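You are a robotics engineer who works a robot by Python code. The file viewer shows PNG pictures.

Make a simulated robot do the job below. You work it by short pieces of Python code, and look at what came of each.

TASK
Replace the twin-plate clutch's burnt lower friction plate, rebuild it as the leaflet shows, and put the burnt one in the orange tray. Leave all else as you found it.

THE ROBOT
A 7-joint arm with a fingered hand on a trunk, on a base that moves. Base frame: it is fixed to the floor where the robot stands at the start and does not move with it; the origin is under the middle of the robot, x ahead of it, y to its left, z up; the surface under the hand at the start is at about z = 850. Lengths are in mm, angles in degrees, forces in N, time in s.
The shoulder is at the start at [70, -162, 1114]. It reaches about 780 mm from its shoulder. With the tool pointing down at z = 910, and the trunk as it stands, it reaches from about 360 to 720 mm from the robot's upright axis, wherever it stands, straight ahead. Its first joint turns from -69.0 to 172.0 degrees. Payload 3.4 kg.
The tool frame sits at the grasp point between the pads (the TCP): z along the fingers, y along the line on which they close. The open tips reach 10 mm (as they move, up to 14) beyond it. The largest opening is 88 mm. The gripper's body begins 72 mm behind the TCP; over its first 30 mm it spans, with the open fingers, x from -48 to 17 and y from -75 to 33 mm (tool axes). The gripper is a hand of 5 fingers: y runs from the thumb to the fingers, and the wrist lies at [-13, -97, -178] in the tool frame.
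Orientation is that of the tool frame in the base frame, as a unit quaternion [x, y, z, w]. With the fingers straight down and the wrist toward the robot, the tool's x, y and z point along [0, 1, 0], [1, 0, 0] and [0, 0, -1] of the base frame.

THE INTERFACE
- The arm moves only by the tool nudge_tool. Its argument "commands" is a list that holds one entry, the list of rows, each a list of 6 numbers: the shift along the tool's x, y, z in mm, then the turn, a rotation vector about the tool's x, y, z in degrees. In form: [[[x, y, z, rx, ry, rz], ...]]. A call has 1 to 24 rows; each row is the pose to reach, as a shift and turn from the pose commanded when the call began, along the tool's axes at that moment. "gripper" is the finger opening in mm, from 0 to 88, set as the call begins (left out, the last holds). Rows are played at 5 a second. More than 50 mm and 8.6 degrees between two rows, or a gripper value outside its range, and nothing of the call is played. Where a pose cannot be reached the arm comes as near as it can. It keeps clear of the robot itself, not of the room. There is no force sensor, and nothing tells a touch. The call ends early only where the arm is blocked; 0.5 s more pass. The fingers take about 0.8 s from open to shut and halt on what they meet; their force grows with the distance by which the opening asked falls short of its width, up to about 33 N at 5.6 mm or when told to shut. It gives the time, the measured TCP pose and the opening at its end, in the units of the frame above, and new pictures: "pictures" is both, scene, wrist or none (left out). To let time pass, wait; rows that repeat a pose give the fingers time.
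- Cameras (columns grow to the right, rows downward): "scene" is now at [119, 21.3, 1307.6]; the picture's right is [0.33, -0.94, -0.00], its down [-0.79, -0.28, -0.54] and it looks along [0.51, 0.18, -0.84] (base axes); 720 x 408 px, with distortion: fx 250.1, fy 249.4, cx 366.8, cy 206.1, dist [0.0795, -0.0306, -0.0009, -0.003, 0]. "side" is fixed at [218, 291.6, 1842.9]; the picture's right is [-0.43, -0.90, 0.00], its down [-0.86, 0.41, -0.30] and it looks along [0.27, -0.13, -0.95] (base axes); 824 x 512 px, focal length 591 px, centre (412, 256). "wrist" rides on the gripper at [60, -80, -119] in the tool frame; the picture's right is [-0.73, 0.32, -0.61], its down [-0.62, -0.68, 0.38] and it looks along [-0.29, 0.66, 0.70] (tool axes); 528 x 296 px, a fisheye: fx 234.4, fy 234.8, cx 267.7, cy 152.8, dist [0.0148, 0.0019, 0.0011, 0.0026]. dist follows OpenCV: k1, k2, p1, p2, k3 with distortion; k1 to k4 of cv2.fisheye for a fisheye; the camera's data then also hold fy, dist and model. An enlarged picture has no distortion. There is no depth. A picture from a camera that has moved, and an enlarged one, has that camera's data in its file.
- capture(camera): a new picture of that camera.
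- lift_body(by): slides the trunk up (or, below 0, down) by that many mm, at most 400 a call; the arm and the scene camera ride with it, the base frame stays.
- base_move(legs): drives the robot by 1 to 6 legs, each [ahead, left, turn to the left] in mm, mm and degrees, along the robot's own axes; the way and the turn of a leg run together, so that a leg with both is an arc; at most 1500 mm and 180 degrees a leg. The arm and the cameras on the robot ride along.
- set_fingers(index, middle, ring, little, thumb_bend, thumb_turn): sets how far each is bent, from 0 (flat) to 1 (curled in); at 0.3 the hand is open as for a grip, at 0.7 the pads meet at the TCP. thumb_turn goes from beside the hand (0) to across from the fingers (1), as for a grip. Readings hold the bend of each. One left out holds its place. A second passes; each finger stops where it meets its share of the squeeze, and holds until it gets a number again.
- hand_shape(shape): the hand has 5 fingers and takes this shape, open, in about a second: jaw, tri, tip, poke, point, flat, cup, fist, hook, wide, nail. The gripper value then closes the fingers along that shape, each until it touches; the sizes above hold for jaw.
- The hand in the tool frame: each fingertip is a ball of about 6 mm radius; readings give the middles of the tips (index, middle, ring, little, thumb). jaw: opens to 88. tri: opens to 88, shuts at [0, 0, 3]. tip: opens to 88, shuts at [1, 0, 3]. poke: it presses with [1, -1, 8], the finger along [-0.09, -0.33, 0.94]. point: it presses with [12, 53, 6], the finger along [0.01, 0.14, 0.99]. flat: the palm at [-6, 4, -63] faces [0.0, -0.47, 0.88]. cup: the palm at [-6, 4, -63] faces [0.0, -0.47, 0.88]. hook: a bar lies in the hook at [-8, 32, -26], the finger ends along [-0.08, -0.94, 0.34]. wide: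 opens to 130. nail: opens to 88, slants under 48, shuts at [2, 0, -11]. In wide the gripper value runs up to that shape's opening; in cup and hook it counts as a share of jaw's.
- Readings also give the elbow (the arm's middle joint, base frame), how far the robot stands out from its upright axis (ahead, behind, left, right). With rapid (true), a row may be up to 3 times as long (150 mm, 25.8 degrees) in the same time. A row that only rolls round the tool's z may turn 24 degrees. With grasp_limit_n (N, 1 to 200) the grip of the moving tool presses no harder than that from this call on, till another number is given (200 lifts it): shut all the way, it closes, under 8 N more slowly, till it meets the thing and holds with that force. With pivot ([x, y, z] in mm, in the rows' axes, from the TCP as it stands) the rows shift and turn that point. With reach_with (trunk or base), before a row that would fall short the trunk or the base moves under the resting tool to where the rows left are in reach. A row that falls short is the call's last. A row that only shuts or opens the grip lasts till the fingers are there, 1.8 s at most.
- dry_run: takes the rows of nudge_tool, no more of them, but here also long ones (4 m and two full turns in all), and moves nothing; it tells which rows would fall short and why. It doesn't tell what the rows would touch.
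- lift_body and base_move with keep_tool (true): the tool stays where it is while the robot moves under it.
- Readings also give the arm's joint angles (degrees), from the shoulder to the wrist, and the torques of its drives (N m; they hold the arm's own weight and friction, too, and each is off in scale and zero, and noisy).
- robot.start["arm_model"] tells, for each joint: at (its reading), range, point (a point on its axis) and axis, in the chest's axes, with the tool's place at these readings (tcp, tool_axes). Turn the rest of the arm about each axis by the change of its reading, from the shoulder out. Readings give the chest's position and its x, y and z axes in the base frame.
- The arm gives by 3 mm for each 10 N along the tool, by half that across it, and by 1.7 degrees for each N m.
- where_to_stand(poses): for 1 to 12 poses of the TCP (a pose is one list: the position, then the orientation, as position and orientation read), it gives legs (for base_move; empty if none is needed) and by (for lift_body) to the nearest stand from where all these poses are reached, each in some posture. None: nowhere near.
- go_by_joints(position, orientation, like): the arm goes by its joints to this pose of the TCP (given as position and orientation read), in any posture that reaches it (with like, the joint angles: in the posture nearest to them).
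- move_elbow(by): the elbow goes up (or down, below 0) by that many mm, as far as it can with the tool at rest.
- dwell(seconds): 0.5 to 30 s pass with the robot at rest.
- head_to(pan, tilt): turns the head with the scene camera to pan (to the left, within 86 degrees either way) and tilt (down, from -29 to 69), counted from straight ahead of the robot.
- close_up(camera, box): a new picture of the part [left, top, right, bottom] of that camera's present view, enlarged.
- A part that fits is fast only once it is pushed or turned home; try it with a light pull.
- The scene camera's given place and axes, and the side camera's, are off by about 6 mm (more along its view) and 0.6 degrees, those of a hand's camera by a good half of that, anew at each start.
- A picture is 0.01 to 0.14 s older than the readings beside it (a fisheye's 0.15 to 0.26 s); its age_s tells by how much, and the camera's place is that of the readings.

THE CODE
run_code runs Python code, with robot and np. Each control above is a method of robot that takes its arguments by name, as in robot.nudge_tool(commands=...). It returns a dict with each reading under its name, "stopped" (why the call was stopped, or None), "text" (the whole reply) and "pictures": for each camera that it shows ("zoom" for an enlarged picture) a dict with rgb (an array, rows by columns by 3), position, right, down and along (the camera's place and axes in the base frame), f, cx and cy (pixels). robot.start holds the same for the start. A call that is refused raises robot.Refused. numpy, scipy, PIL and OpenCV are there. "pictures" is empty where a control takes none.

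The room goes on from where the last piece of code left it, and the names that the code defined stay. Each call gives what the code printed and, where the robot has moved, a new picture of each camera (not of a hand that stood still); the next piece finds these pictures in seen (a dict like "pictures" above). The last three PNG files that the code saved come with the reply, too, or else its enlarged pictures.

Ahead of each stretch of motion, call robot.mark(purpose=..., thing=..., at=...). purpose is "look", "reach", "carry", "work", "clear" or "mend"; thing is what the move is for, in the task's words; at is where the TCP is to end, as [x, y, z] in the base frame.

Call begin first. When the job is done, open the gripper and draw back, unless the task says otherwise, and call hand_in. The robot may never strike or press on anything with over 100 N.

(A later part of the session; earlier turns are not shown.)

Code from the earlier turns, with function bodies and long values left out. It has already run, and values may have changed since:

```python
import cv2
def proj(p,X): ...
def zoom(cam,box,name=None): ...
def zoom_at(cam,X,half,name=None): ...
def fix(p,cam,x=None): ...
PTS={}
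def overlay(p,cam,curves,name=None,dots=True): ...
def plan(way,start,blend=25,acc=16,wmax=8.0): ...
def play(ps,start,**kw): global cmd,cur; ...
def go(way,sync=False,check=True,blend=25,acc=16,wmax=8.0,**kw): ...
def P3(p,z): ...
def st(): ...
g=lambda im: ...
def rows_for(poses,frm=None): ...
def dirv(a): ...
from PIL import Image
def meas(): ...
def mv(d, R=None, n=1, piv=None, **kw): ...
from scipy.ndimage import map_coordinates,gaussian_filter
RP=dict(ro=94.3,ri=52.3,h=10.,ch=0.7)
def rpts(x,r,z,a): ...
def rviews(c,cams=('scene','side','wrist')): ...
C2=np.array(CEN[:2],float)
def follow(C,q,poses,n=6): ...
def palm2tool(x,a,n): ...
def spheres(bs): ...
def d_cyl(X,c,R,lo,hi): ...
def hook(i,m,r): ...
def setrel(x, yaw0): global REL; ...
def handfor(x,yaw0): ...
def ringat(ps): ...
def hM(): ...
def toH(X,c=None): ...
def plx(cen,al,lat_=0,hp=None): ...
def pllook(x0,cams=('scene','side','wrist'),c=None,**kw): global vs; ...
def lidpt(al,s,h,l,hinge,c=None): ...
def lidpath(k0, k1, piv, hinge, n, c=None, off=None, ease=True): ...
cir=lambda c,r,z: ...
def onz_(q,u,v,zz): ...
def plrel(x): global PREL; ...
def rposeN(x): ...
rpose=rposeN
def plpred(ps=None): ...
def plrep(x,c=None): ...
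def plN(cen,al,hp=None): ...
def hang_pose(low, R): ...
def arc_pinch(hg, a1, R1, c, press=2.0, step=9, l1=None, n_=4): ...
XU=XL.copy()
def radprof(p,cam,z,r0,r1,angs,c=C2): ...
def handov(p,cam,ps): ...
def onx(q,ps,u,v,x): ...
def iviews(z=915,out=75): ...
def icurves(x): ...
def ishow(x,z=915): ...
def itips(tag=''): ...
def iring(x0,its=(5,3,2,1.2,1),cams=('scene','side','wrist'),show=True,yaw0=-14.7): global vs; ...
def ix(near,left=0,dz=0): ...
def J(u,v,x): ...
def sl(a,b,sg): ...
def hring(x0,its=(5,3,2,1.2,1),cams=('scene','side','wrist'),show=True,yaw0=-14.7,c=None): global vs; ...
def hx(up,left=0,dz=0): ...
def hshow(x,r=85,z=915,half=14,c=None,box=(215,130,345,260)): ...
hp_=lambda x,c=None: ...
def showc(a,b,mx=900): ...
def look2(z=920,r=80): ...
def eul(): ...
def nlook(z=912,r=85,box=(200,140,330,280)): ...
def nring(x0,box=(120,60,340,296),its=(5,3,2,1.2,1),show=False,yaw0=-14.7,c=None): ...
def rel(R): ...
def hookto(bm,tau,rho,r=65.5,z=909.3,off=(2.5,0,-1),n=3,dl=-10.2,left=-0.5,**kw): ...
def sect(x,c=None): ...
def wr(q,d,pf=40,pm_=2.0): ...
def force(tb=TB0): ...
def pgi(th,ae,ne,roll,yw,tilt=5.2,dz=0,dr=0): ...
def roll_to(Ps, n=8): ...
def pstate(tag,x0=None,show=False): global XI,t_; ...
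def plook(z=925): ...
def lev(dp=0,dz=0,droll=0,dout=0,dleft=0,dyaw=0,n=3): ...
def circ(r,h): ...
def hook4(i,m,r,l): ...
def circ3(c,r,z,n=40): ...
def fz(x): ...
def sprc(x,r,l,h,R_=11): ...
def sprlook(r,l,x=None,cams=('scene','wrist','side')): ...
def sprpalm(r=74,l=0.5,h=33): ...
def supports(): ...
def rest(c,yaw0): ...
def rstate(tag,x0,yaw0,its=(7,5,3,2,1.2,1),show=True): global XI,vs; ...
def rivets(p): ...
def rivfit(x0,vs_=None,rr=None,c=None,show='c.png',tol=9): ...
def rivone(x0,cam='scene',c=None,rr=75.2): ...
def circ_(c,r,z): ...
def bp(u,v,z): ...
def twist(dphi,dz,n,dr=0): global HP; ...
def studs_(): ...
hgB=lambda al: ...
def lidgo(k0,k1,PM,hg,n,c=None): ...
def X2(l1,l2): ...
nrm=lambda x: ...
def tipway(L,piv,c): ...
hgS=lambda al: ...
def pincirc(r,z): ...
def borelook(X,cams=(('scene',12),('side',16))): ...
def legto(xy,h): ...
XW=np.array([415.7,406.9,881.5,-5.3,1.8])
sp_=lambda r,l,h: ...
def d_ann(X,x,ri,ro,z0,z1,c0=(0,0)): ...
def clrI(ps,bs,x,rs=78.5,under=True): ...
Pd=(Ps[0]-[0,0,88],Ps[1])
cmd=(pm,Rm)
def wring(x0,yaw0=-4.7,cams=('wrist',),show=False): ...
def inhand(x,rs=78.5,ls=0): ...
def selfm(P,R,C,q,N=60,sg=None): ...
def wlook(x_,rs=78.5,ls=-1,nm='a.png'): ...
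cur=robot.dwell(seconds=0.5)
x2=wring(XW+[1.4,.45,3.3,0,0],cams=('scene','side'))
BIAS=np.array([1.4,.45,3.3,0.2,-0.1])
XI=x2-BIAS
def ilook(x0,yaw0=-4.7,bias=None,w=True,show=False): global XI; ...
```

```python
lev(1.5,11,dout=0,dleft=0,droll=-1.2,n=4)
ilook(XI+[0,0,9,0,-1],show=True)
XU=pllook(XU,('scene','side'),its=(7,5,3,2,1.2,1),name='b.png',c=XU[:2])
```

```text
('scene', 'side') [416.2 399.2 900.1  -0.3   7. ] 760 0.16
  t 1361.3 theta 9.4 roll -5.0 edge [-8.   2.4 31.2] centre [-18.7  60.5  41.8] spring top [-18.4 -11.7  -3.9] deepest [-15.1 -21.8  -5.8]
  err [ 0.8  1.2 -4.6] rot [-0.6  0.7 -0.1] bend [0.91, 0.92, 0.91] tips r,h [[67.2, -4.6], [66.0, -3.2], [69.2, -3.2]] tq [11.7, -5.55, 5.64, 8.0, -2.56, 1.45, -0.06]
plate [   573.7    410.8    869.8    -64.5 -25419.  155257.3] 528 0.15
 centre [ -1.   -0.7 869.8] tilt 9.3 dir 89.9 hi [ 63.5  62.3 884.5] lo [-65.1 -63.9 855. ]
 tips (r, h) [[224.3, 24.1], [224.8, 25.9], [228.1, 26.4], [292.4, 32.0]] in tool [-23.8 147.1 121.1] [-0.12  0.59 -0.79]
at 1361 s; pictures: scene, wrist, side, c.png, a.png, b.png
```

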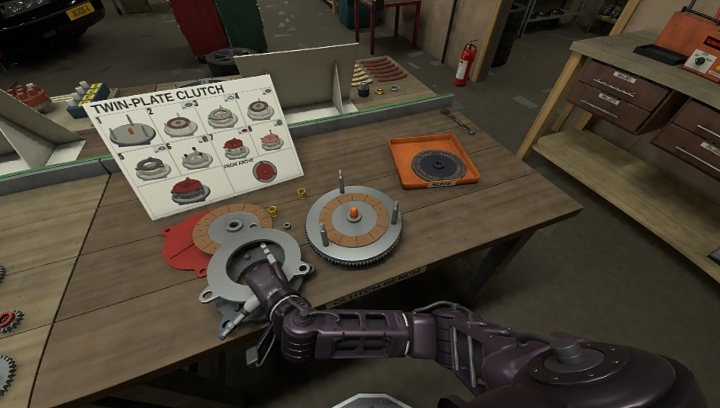

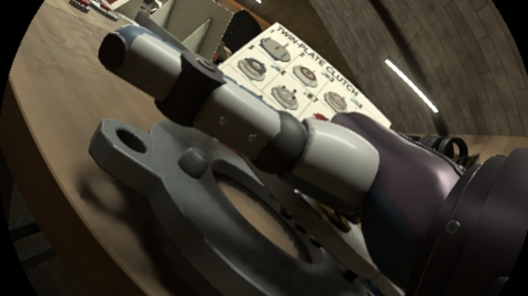

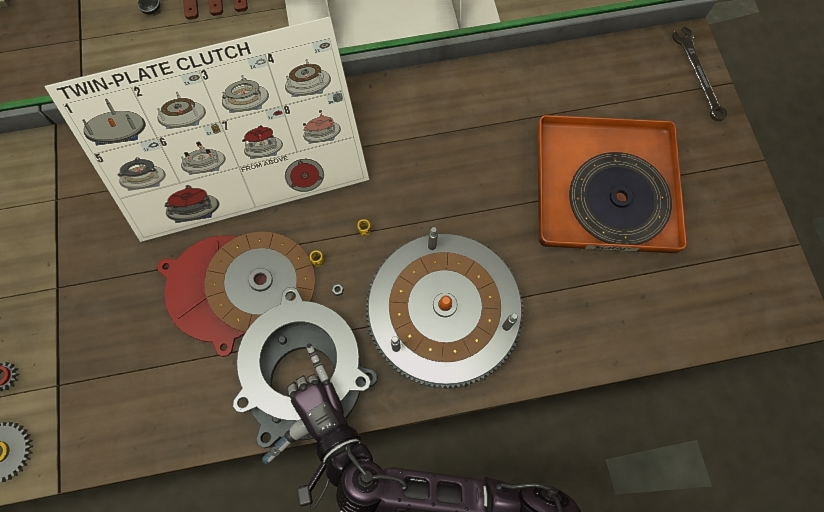

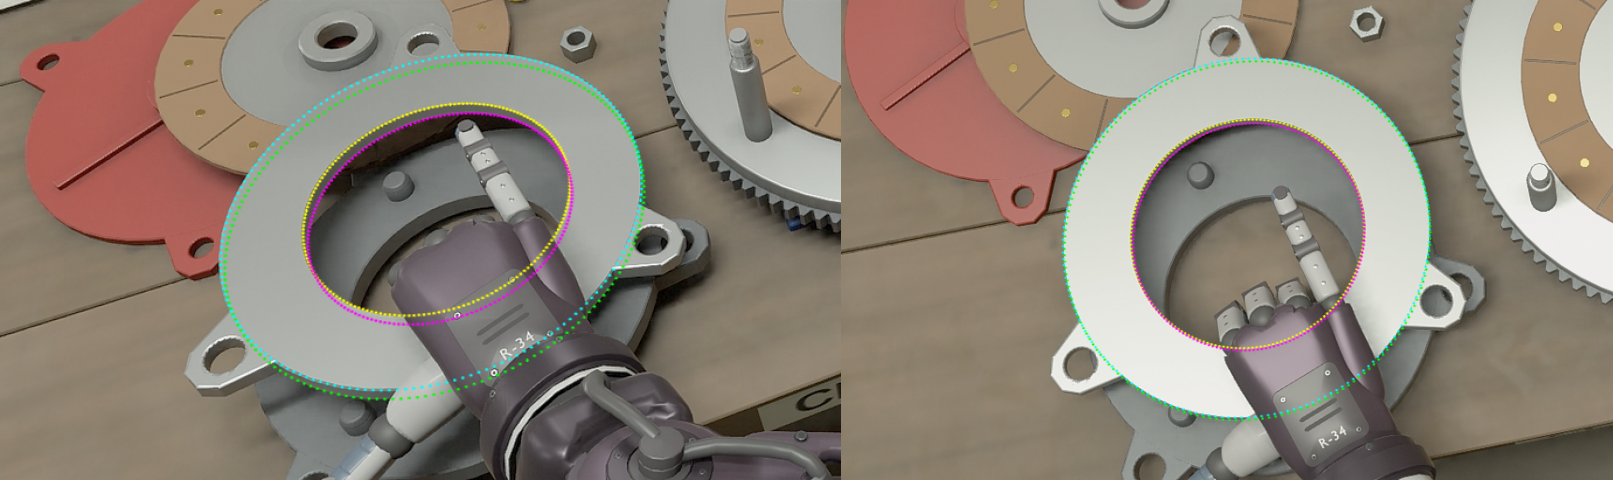

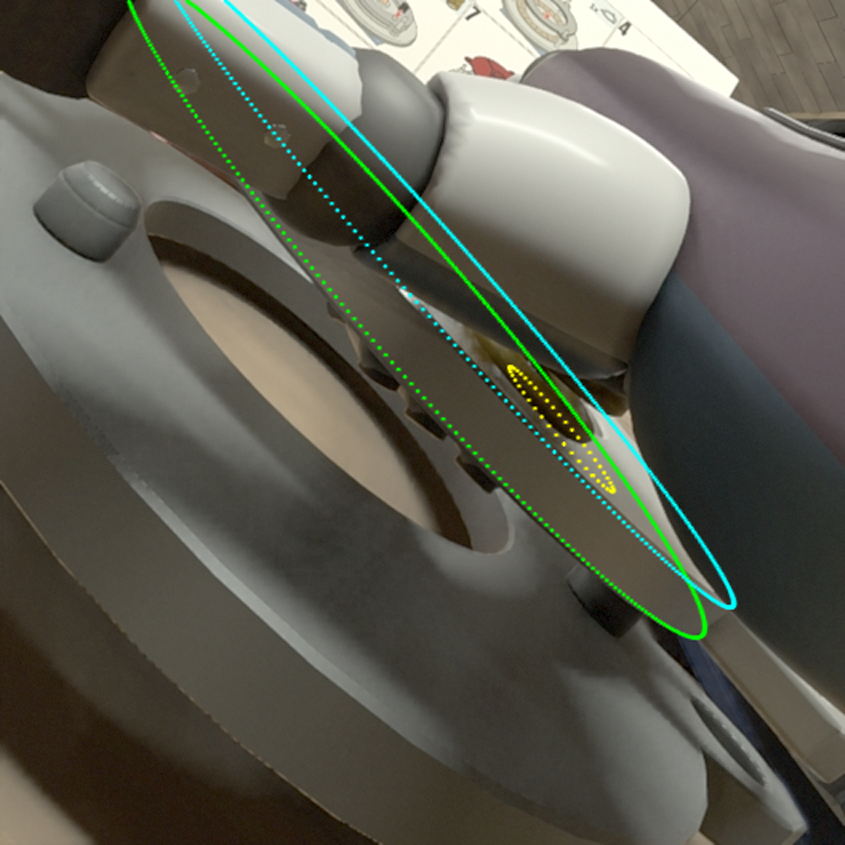

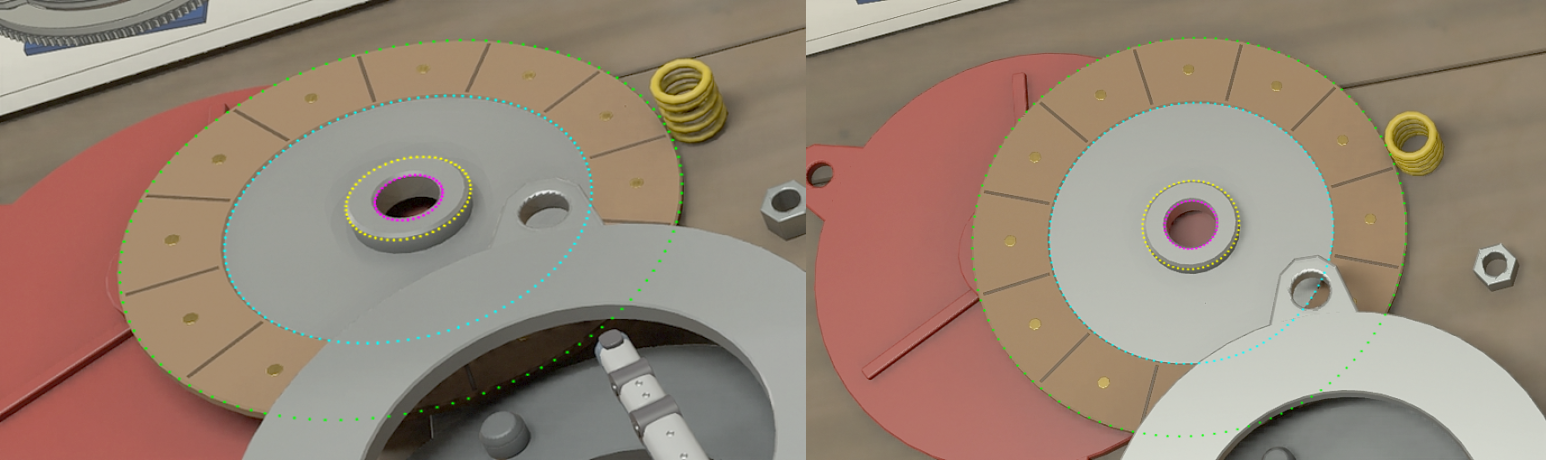

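```python
print(clrI(meas(),(.91,.92,.91),XI))
lev(0.5,4,droll=-7,dleft=1.5,n=4)
ilook(XI+[0,4,4,0,-6],show=True)
print(clrI(meas(),(.91,.92,.91),XI))
```

```text
{'ring:m2': -4.6, 'ring:meta': 9.1, 'spr:r2': 3.6, 'spr:palm': -5.4, 'bench:r1': 35.3, 'bench:cam': 50.9, 'press:i2': 14.2, 'press:thumb': 30.5}
('scene', 'side') [417.1 403.3 905.    0.4  -0.7] 781 0.15
  t 1362.4 theta 9.6 roll -4.3 edge [-8.   1.5 31.5] centre [-16.8  60.   42.1] spring top [-16.2 -12.1  -3.8] deepest [-14.4 -22.5  -5.7]
  err [-0.8  2.3 -4.6] rot [-0.6  0.8 -0.4] bend [0.91, 0.92, 0.91] tips r,h [[66.2, -4.0], [65.3, -2.7], [68.3, -3.2]] tq [12.32, -5.77, 5.3, 8.09, -2.53, 1.24, -0.06]
{'ring:m2': -5.1, 'ring:meta': 9.0, 'spr:r2': 3.5, 'spr:palm': -5.7, 'bench:i1': 37.7, 'bench:cam': 45.9, 'press:i2': 17.0, 'press:thumb': 26.1}
at 1362 s; pictures: scene, wrist, side, c.png, a.png
```

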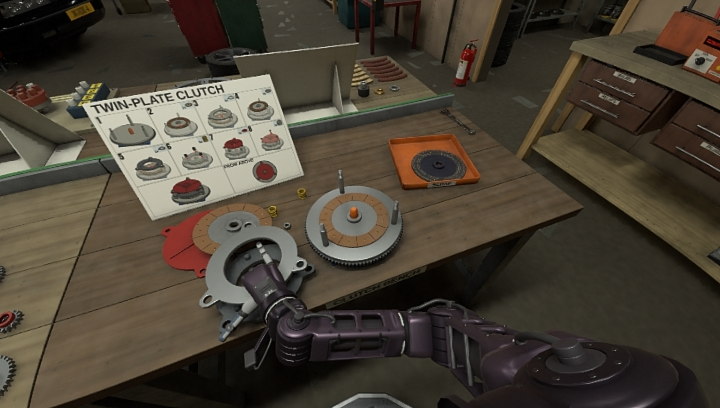

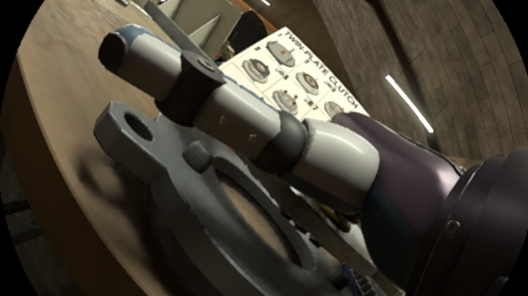

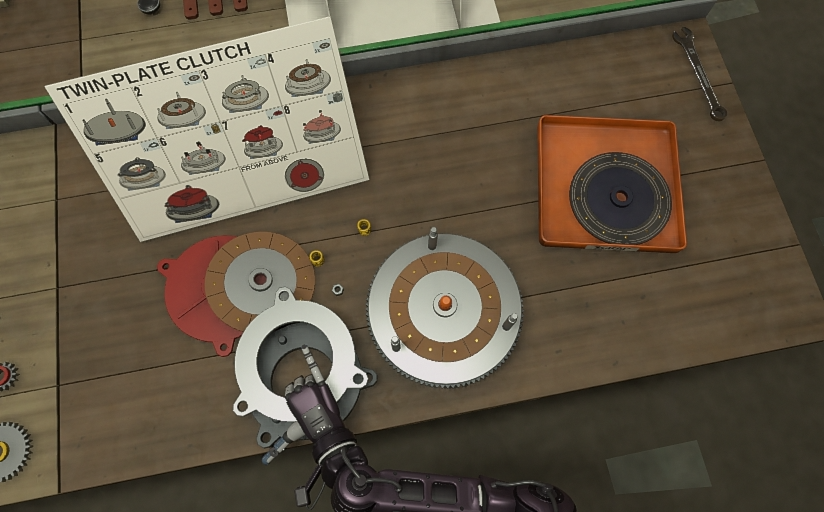

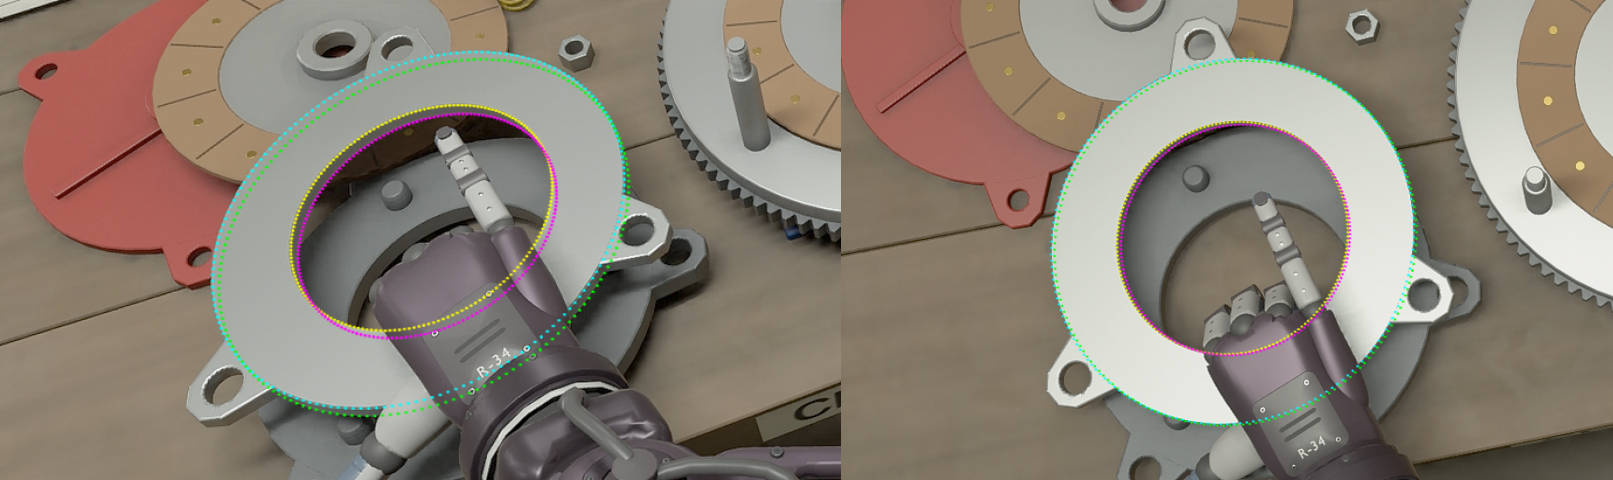

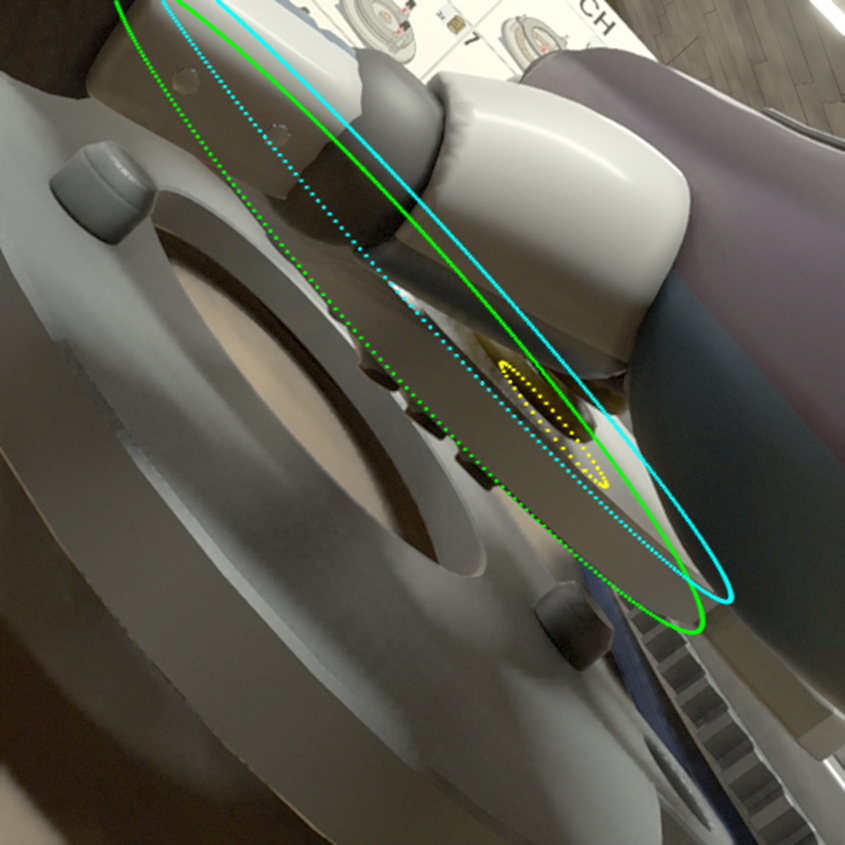

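```python
def earfit(x,y0,cams=('scene','side'),rng=7,rh=8.3,show='b.png',h=None):
    h=RP['h'] if h is None else h
    v_=rviews(np.array(x)[:3],cams);c,R=rpose(x);a=np.linspace(0,2*np.pi,60,endpoint=False);out=[];ims=[]
    for cam,p in v_:
        q=fix(p,cam);L=np.log(gaussian_filter(p['rgb'].astype(np.float32).mean(2),1.0)+8);cs=[]
        for k in range(3):
            best=(0,)
            for yy in np.arange(y0-rng,y0+rng,0.15):
                for rr in (104.4,105.4,106.4):
                    e=rr*dirv(yy+120*k)[:2]
                    f_=lambda r_:(lambda u:map_coordinates(L,[u[:,1],u[:,0]],order=1,mode='nearest'))(proj(q,c+np.c_[e[0]+r_*np.cos(a),e[1]+r_*np.sin(a),np.full(60,h)]@R.T))
                    s=np.sqrt(np.abs(f_(rh+.6)-f_(rh-.6))).mean()
                    if s>best[0]: best=(s,yy,rr)
            out.append((cam,k,round(float(best[0]),2),round(float(best[1]),2),best[2]));e=best[2]*dirv(best[1]+120*k)[:2]
            cs.append(c+np.c_[e[0]+rh*np.cos(a[::2]),e[1]+rh*np.sin(a[::2]),np.full(30,h)]@R.T)
        im=overlay(dict(p,rgb=g(p['rgb'])),cam,cs);ims.append(cv2.resize(im,None,fx=520/im.shape[0],fy=520/im.shape[0],interpolation=cv2.INTER_AREA))
    if show: Image.fromarray(np.hstack(ims)).save(show)
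    print(out);return float(np.median([o[3] for o in out]))
YE=earfit(XI+BIAS,-6);print(YE)
setrel(XI,YE)
wA=handfor(np.r_[XI[:2]+[0,-8],1001,0.5,0],YE-0.5)
wB=handfor(np.r_[C2+[0,12],1003,0.3,0],-14.2)
wC=handfor(np.r_[C2,988,0,0],-14.7)
wD=handfor(np.r_[C2,914,0,0],-14.7)
Cn=(np.array(cur['chest position']),np.array(cur['chest axes']).T);qq=np.array(cur['joint angles'],float)
for o in follow(Cn,qq,[cmd,wA,wB,wC,wD]): print(o)
ps=plan([(wA[0],wA[1],14,25),(wB[0],wB[1],22,12),(wC[0],wC[1],7),(wD[0],wD[1],20)],cmd,acc=3.5);print(len(ps))
sub=ps[::int(np.ceil(len(ps)/23))]+[ps[-1]]
print(robot.dry_run(commands=[rows_for(sub,cmd)])['text'])
def clrC(ps,bs,top=903.3):
    S=spheres(bs);nm=np.array([s[0] for s in S]);X=ps[0]+np.array([s[1] for s in S])@ps[1].T;r=np.array([s[2] for s in S]);o={}
    D={'fly':d_cyl(X,C2,133,878,898),'plate':d_cyl(X,C2,91.5,890,top),'hub':d_cyl(X,C2,20.2,890,top+7.5),'pin':d_cyl(X,C2,10,890,934.7),'stud':np.min([d_cyl(X,PTS[k],7,890,977) for k in 'ABC'],0),'bench':X[:,2]-850.5}
    for k,d in D.items():
        j=(d-r).argmin();o[k+':'+nm[j]]=round(float((d-r)[j]),1)
    return o
sag=meas()[0]-cmd[0];print(sag)
for z in (988,960,940,925,918,914):
    w_=handfor(np.r_[C2,z,0,0],-14.7);print(z,clrC((w_[0]+sag,w_[1]),(.91,.92,.91)),toH(w_[0]+sag+w_[1]@cur['fingertips'][3]).round(0))
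```

```text
[('scene', 0, 0.6, -12.4, 104.4), ('scene', 1, 0.73, -12.25, 105.4), ('scene', 2, 0.87, -12.55, 104.4), ('side', 0, 0.81, -12.55, 104.4), ('side', 1, 0.97, -12.25, 104.4), ('side', 2, 0.96, -12.55, 105.4)]
-12.475000000000001
(19, array([ 10.,   1., -45., 125., -26., -62.,  22.]), array([ 21., 255., 913.]))
(11, array([  5.,  39., -16., 130.,  12., -45.,  24.]), array([-54.,  65., 973.]))
(14, array([  3.,  41., -17., 128.,  11., -41.,  26.]), array([-62.,  60., 977.]))
(18, array([ -2.,  36., -19., 116.,   4., -27.,  25.]), array([-80.,  86., 959.]))
29
every row is in reach
fingertips at the last pose, as now bent (base frame): [[327.0, 166.0, 913.0], [326.0, 154.0, 913.0], [323.0, 143.0, 914.0], [393.0, 125.0, 962.0], [276.0, 250.0, 923.0]]
[ 0.66  2.34 -4.62]
988 {'fly:i1': 76.5, 'plate:i1': 71.2, 'hub:i1': 71.5, 'pin:m1': 56.9, 'stud:r2': 55.6, 'bench:i1': 124.0} [ -15.  -18. 1033.]
960 {'fly:i1': 48.5, 'plate:i1': 43.2, 'hub:i1': 47.7, 'pin:m0': 34.1, 'stud:palm': 48.8, 'bench:i1': 96.0} [ -15.  -18. 1005.]
940 {'fly:i1': 28.5, 'plate:i1': 23.2, 'hub:m1': 31.3, 'pin:m0': 19.8, 'stud:palm': 45.1, 'bench:i1': 76.0} [-15. -18. 985.]
925 {'fly:i1': 13.5, 'plate:i1': 8.2, 'hub:m0': 19.3, 'pin:m0': 15.7, 'stud:palm': 45.1, 'bench:i1': 61.0} [-15. -18. 970.]
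918 {'fly:i1': 6.5, 'plate:i1': 1.2, 'hub:m0': 13.4, 'pin:m0': 15.7, 'stud:palm': 45.1, 'bench:i1': 54.0} [-15. -18. 963.]
914 {'fly:i1': 2.5, 'plate:i1': -2.8, 'hub:m0': 10.4, 'pin:m0': 15.7, 'stud:palm': 45.1, 'bench:i1': 50.0} [-15. -18. 959.]
at 1362 s; pictures: scene, wrist, side, b.png
```

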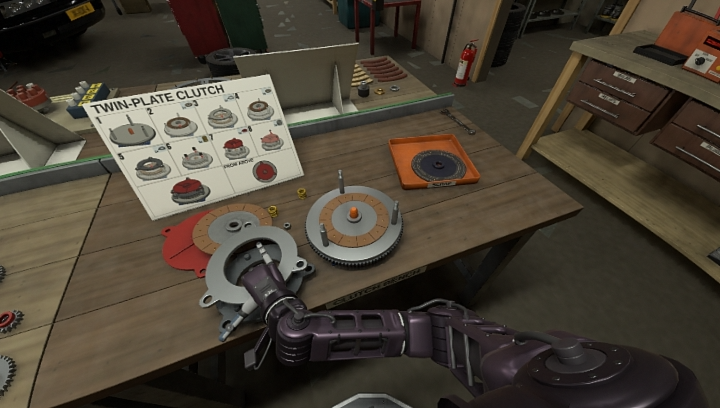

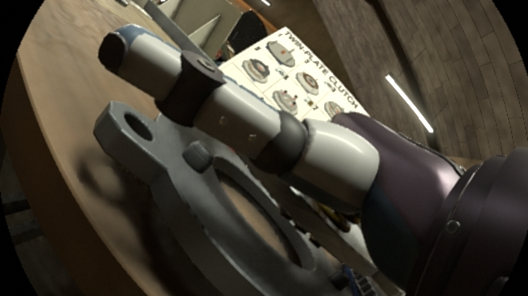

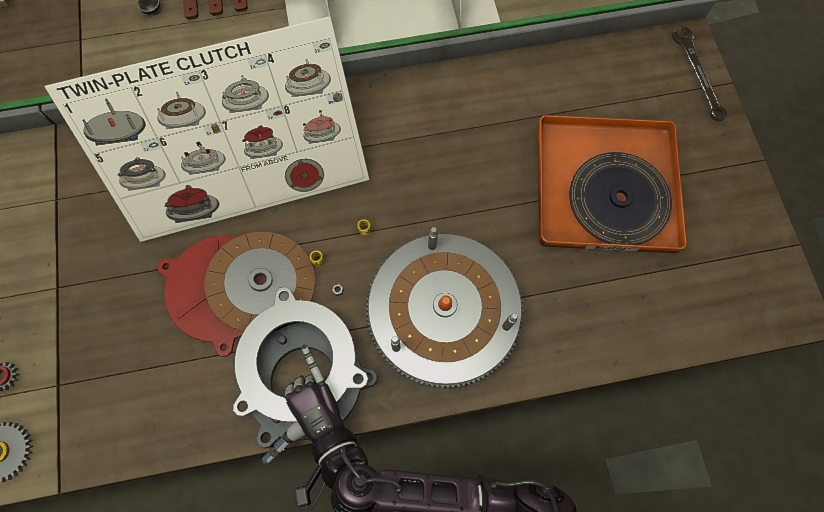

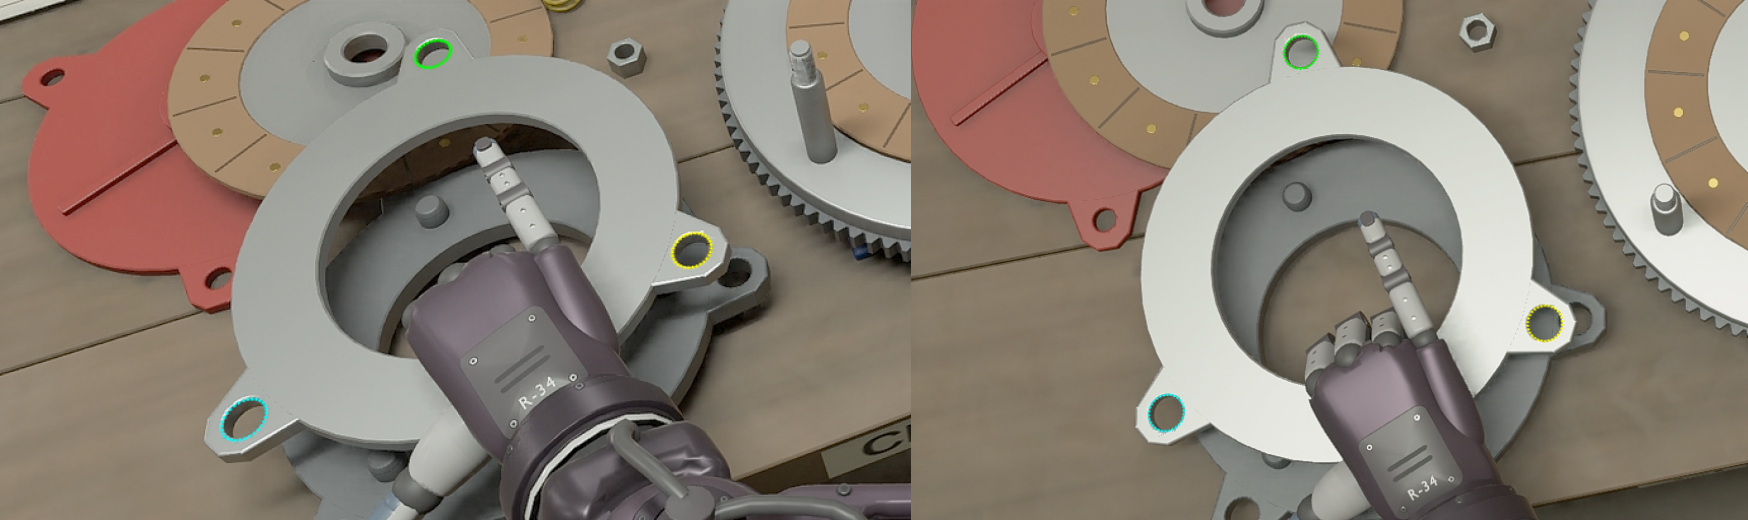

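```python
wA=handfor(np.r_[XI[:2]+[0,-8],1004,0.5,0],YE-0.3)
wB=handfor(np.r_[C2+[0,10],1005,0.3,0],-14.5)
wC=handfor(np.r_[C2,988,0,0],-14.7)
ps=plan([(wA[0],wA[1],15,25),(wB[0],wB[1],22,10),(wC[0],wC[1],7)],cmd,acc=3.5);print(len(ps))
ok=play(ps,cmd);st()
PSI=0.0
x0,y0=ringat(cmd);ilook(x0,yaw0=y0,bias=np.zeros(5),w=True)
YE=earfit(XI,y0);print(YE,XI,x0)
```

```text
23
t 1367.5 tcp [362.15 159.89 966.2 ] yaw 7.0 tilt [35.42 -1.18] err [ 0.35 -0.75 -4.37] (end [ 0.8  -0.14 -6.47] ) gap 83.1 q [14.5, 54.7, -36.2, 127.3, -4.0, -40.6, 54.0] tq [12.4, 5.9, 9.23, 6.32, -1.76, 1.65, -0.07]
('scene', 'side') [396.7 149.7 989.6  -0.3  -0.3] 770 0.21
  t 1367.5 theta 10.1 roll -4.1 edge [-7.9  4.6 29.2] centre [-14.5  63.2  40.1] spring top [-11.9  -8.3  -6.4] deepest [ -8.4 -18.3  -8.5]
  err [-0.6 -0.4 -5.4] rot [-0.5  0.6 -0.2] bend [0.91, 0.92, 0.91] tips r,h [[68.2, -6.7], [68.1, -5.4], [70.5, -6.4]] tq [12.4, 5.9, 9.23, 6.32, -1.76, 1.65, -0.07]
[('scene', 0, 0.68, -13.9, 104.4), ('scene', 1, 0.75, -14.05, 104.4), ('scene', 2, 0.63, -14.8, 104.4), ('side', 0, 0.72, -13.9, 104.4), ('side', 1, 0.79, -13.9, 105.4), ('side', 2, 0.76, -14.35, 104.4)]
-13.975000000000001 [396.7  149.66 989.59  -0.3   -0.34] [394.14 149.73 988.    -0.     0.  ]
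at 1368 s; pictures: scene, wrist, side, a.png, b.png
```

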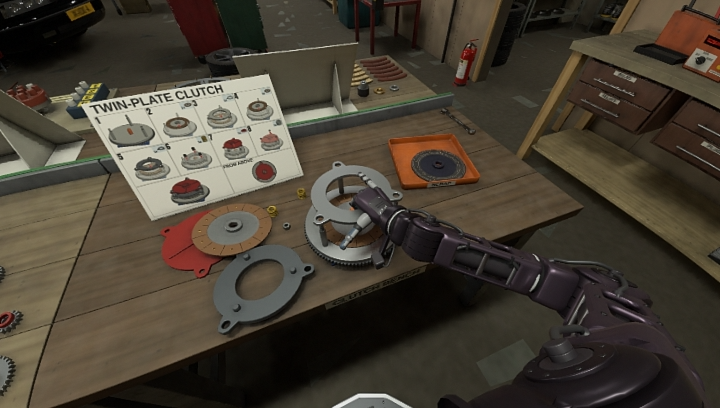

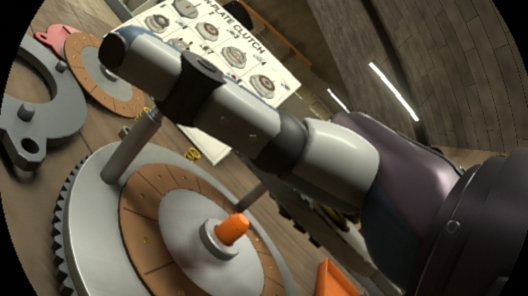

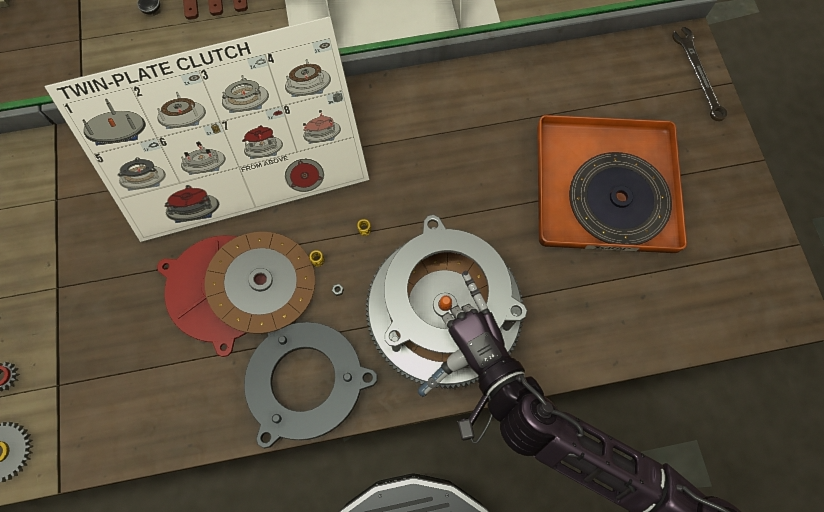

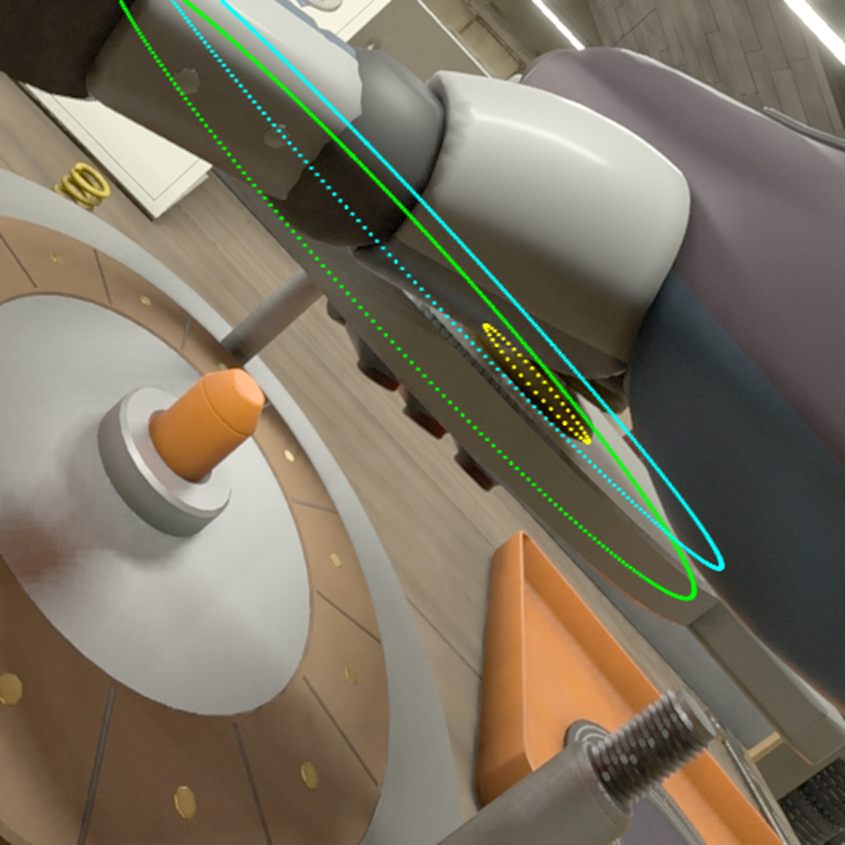

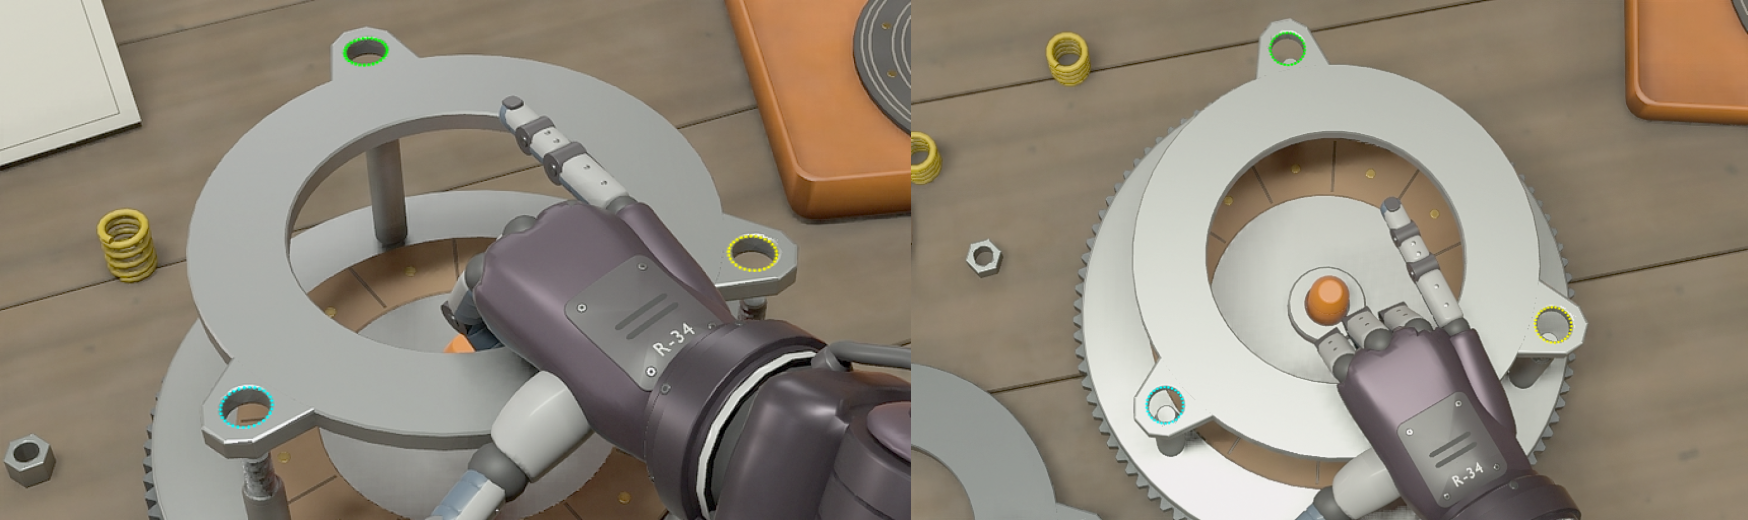

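```python
setrel(XI,-14.05)
w1=handfor(np.r_[C2,985,0,0],-14.7);w2=handfor(np.r_[C2,967,0,0],-14.7)
ok=go([(w1[0],w1[1],3,2),(w2[0],w2[1],6)],acc=3.5)
x0,y0=ringat(cmd);ilook(x0,yaw0=y0,bias=np.zeros(5),w=False)
def holes(z,cams=('side',),nm='a.png',half=11):
    ims=[]
    for cam in cams:
        row=[]
        for k in 'CAB':
            p=zoom_at(cam,P3(PTS[k],z),half if cam=='side' else 7);im=overlay(dict(p,rgb=g(p['rgb'])),cam,[circ3(PTS[k],8.4,z),circ3(PTS[k],4.5,976.7)])
            H,W=im.shape[:2];im=im[:,(W-H)//2:(W+H)//2] if W>H else im
            row.append(cv2.resize(im,(440,440),interpolation=cv2.INTER_AREA))
        ims.append(np.hstack(row))
    Image.fromarray(np.vstack(ims)).save(nm)
holes(XI[2]+8,('side','scene'))
```

```text
t 1369.2 tcp [358.94 161.82 942.71] yaw 6.5 tilt [35.64 -1.35] err [-0.53  0.61 -5.16] (end [-0.77  1.89 -4.57] ) gap 83.2 q [11.2, 52.9, -36.4, 125.0, -10.0, -38.2, 56.7] tq [11.32, 4.77, 9.45, 6.4, -1.81, 1.67, 0.0]
('scene', 'side') [392.7 151.1 967.5  -0.    0. ] 769 0.2
  t 1369.2 theta 10.1 roll -4.3 edge [-8.   4.4 29.2] centre [-15.   63.   40.2] spring top [-13.1  -8.5  -6.4] deepest [ -9.6 -18.5  -8.5]
  err [ 0.7  1.2 -4.9] rot [-0.3  0.6  0.1] bend [0.91, 0.92, 0.91] tips r,h [[68.1, -6.8], [67.9, -5.4], [70.3, -6.4]] tq [11.32, 4.77, 9.45, 6.4, -1.81, 1.67, 0.0]
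at 1369 s; pictures: scene, wrist, side, a.png
```

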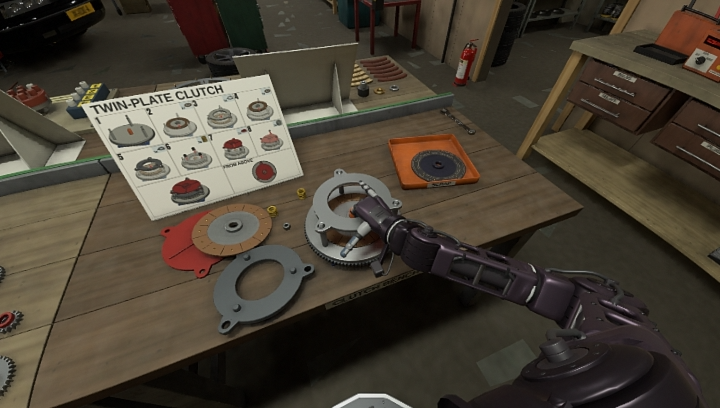

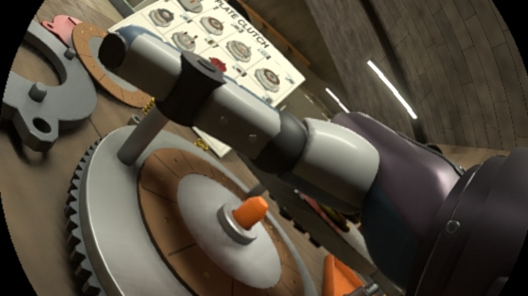

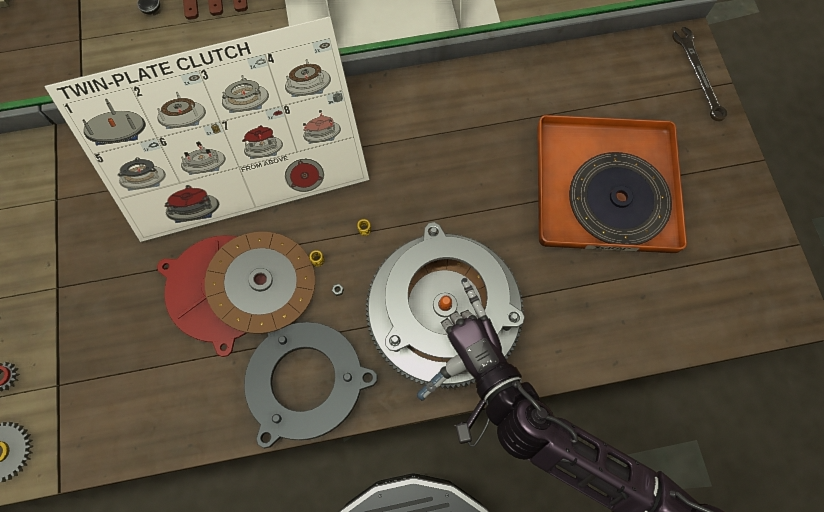

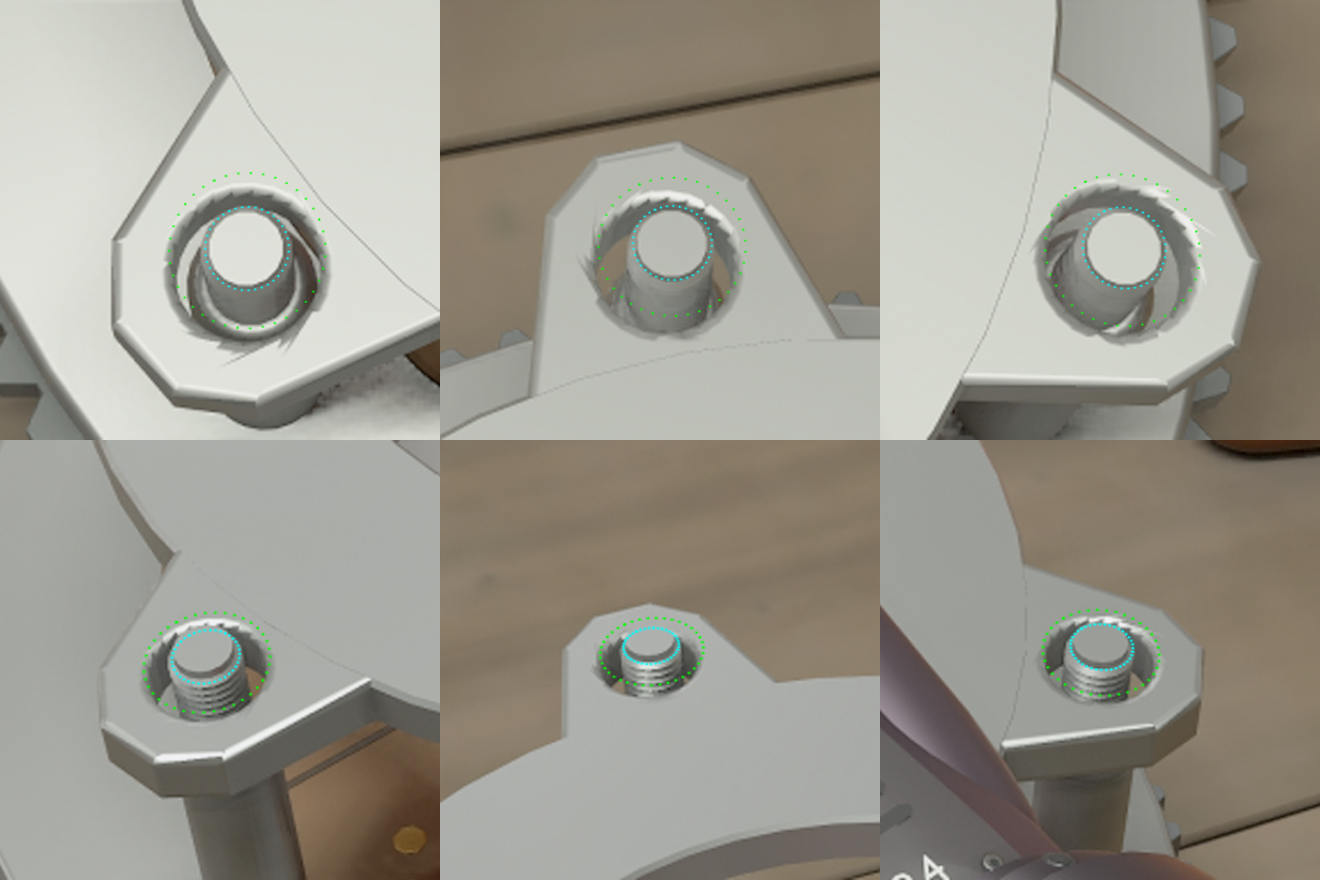

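```python
setrel(XI,-14.7)
w1=handfor(np.r_[C2+[0,0.2],963,0,0],-14.7);w2=handfor(np.r_[C2+[0,0.2],946,0,0],-14.7)
ok=go([(w1[0],w1[1],3,2),(w2[0],w2[1],4)],acc=3.5)
x0,y0=ringat(cmd);ilook(x0,yaw0=y0,bias=np.zeros(5),w=False)
holes(XI[2]+8,('side','scene'))
```

```text
t 1370.9 tcp [359.84 160.74 920.73] yaw 6.4 tilt [35.57 -1.48] err [-1.07  0.73 -5.57] (end [-0.81  0.69 -4.1 ] ) gap 83.2 q [8.7, 50.7, -35.8, 121.4, -13.4, -34.7, 57.3] tq [11.36, 5.11, 9.59, 6.58, -1.79, 1.49, -0.01]
('scene', 'side') [393.7 149.7 945.1  -0.1   0. ] 781 0.23
  t 1370.9 theta 10.2 roll -4.4 edge [-8.   4.1 29.9] centre [-14.5  62.7  41. ] spring top [-12.9  -8.7  -5.6] deepest [-10.9 -19.1  -7.7]
  err [ 0.9  0.7 -4.8] rot [-0.2  0.7 -0.1] bend [0.91, 0.91, 0.91] tips r,h [[67.9, -6.0], [67.1, -6.5], [70.2, -5.6]] tq [11.36, 5.11, 9.59, 6.58, -1.79, 1.49, -0.01]
at 1371 s; pictures: scene, wrist, side, a.png
```

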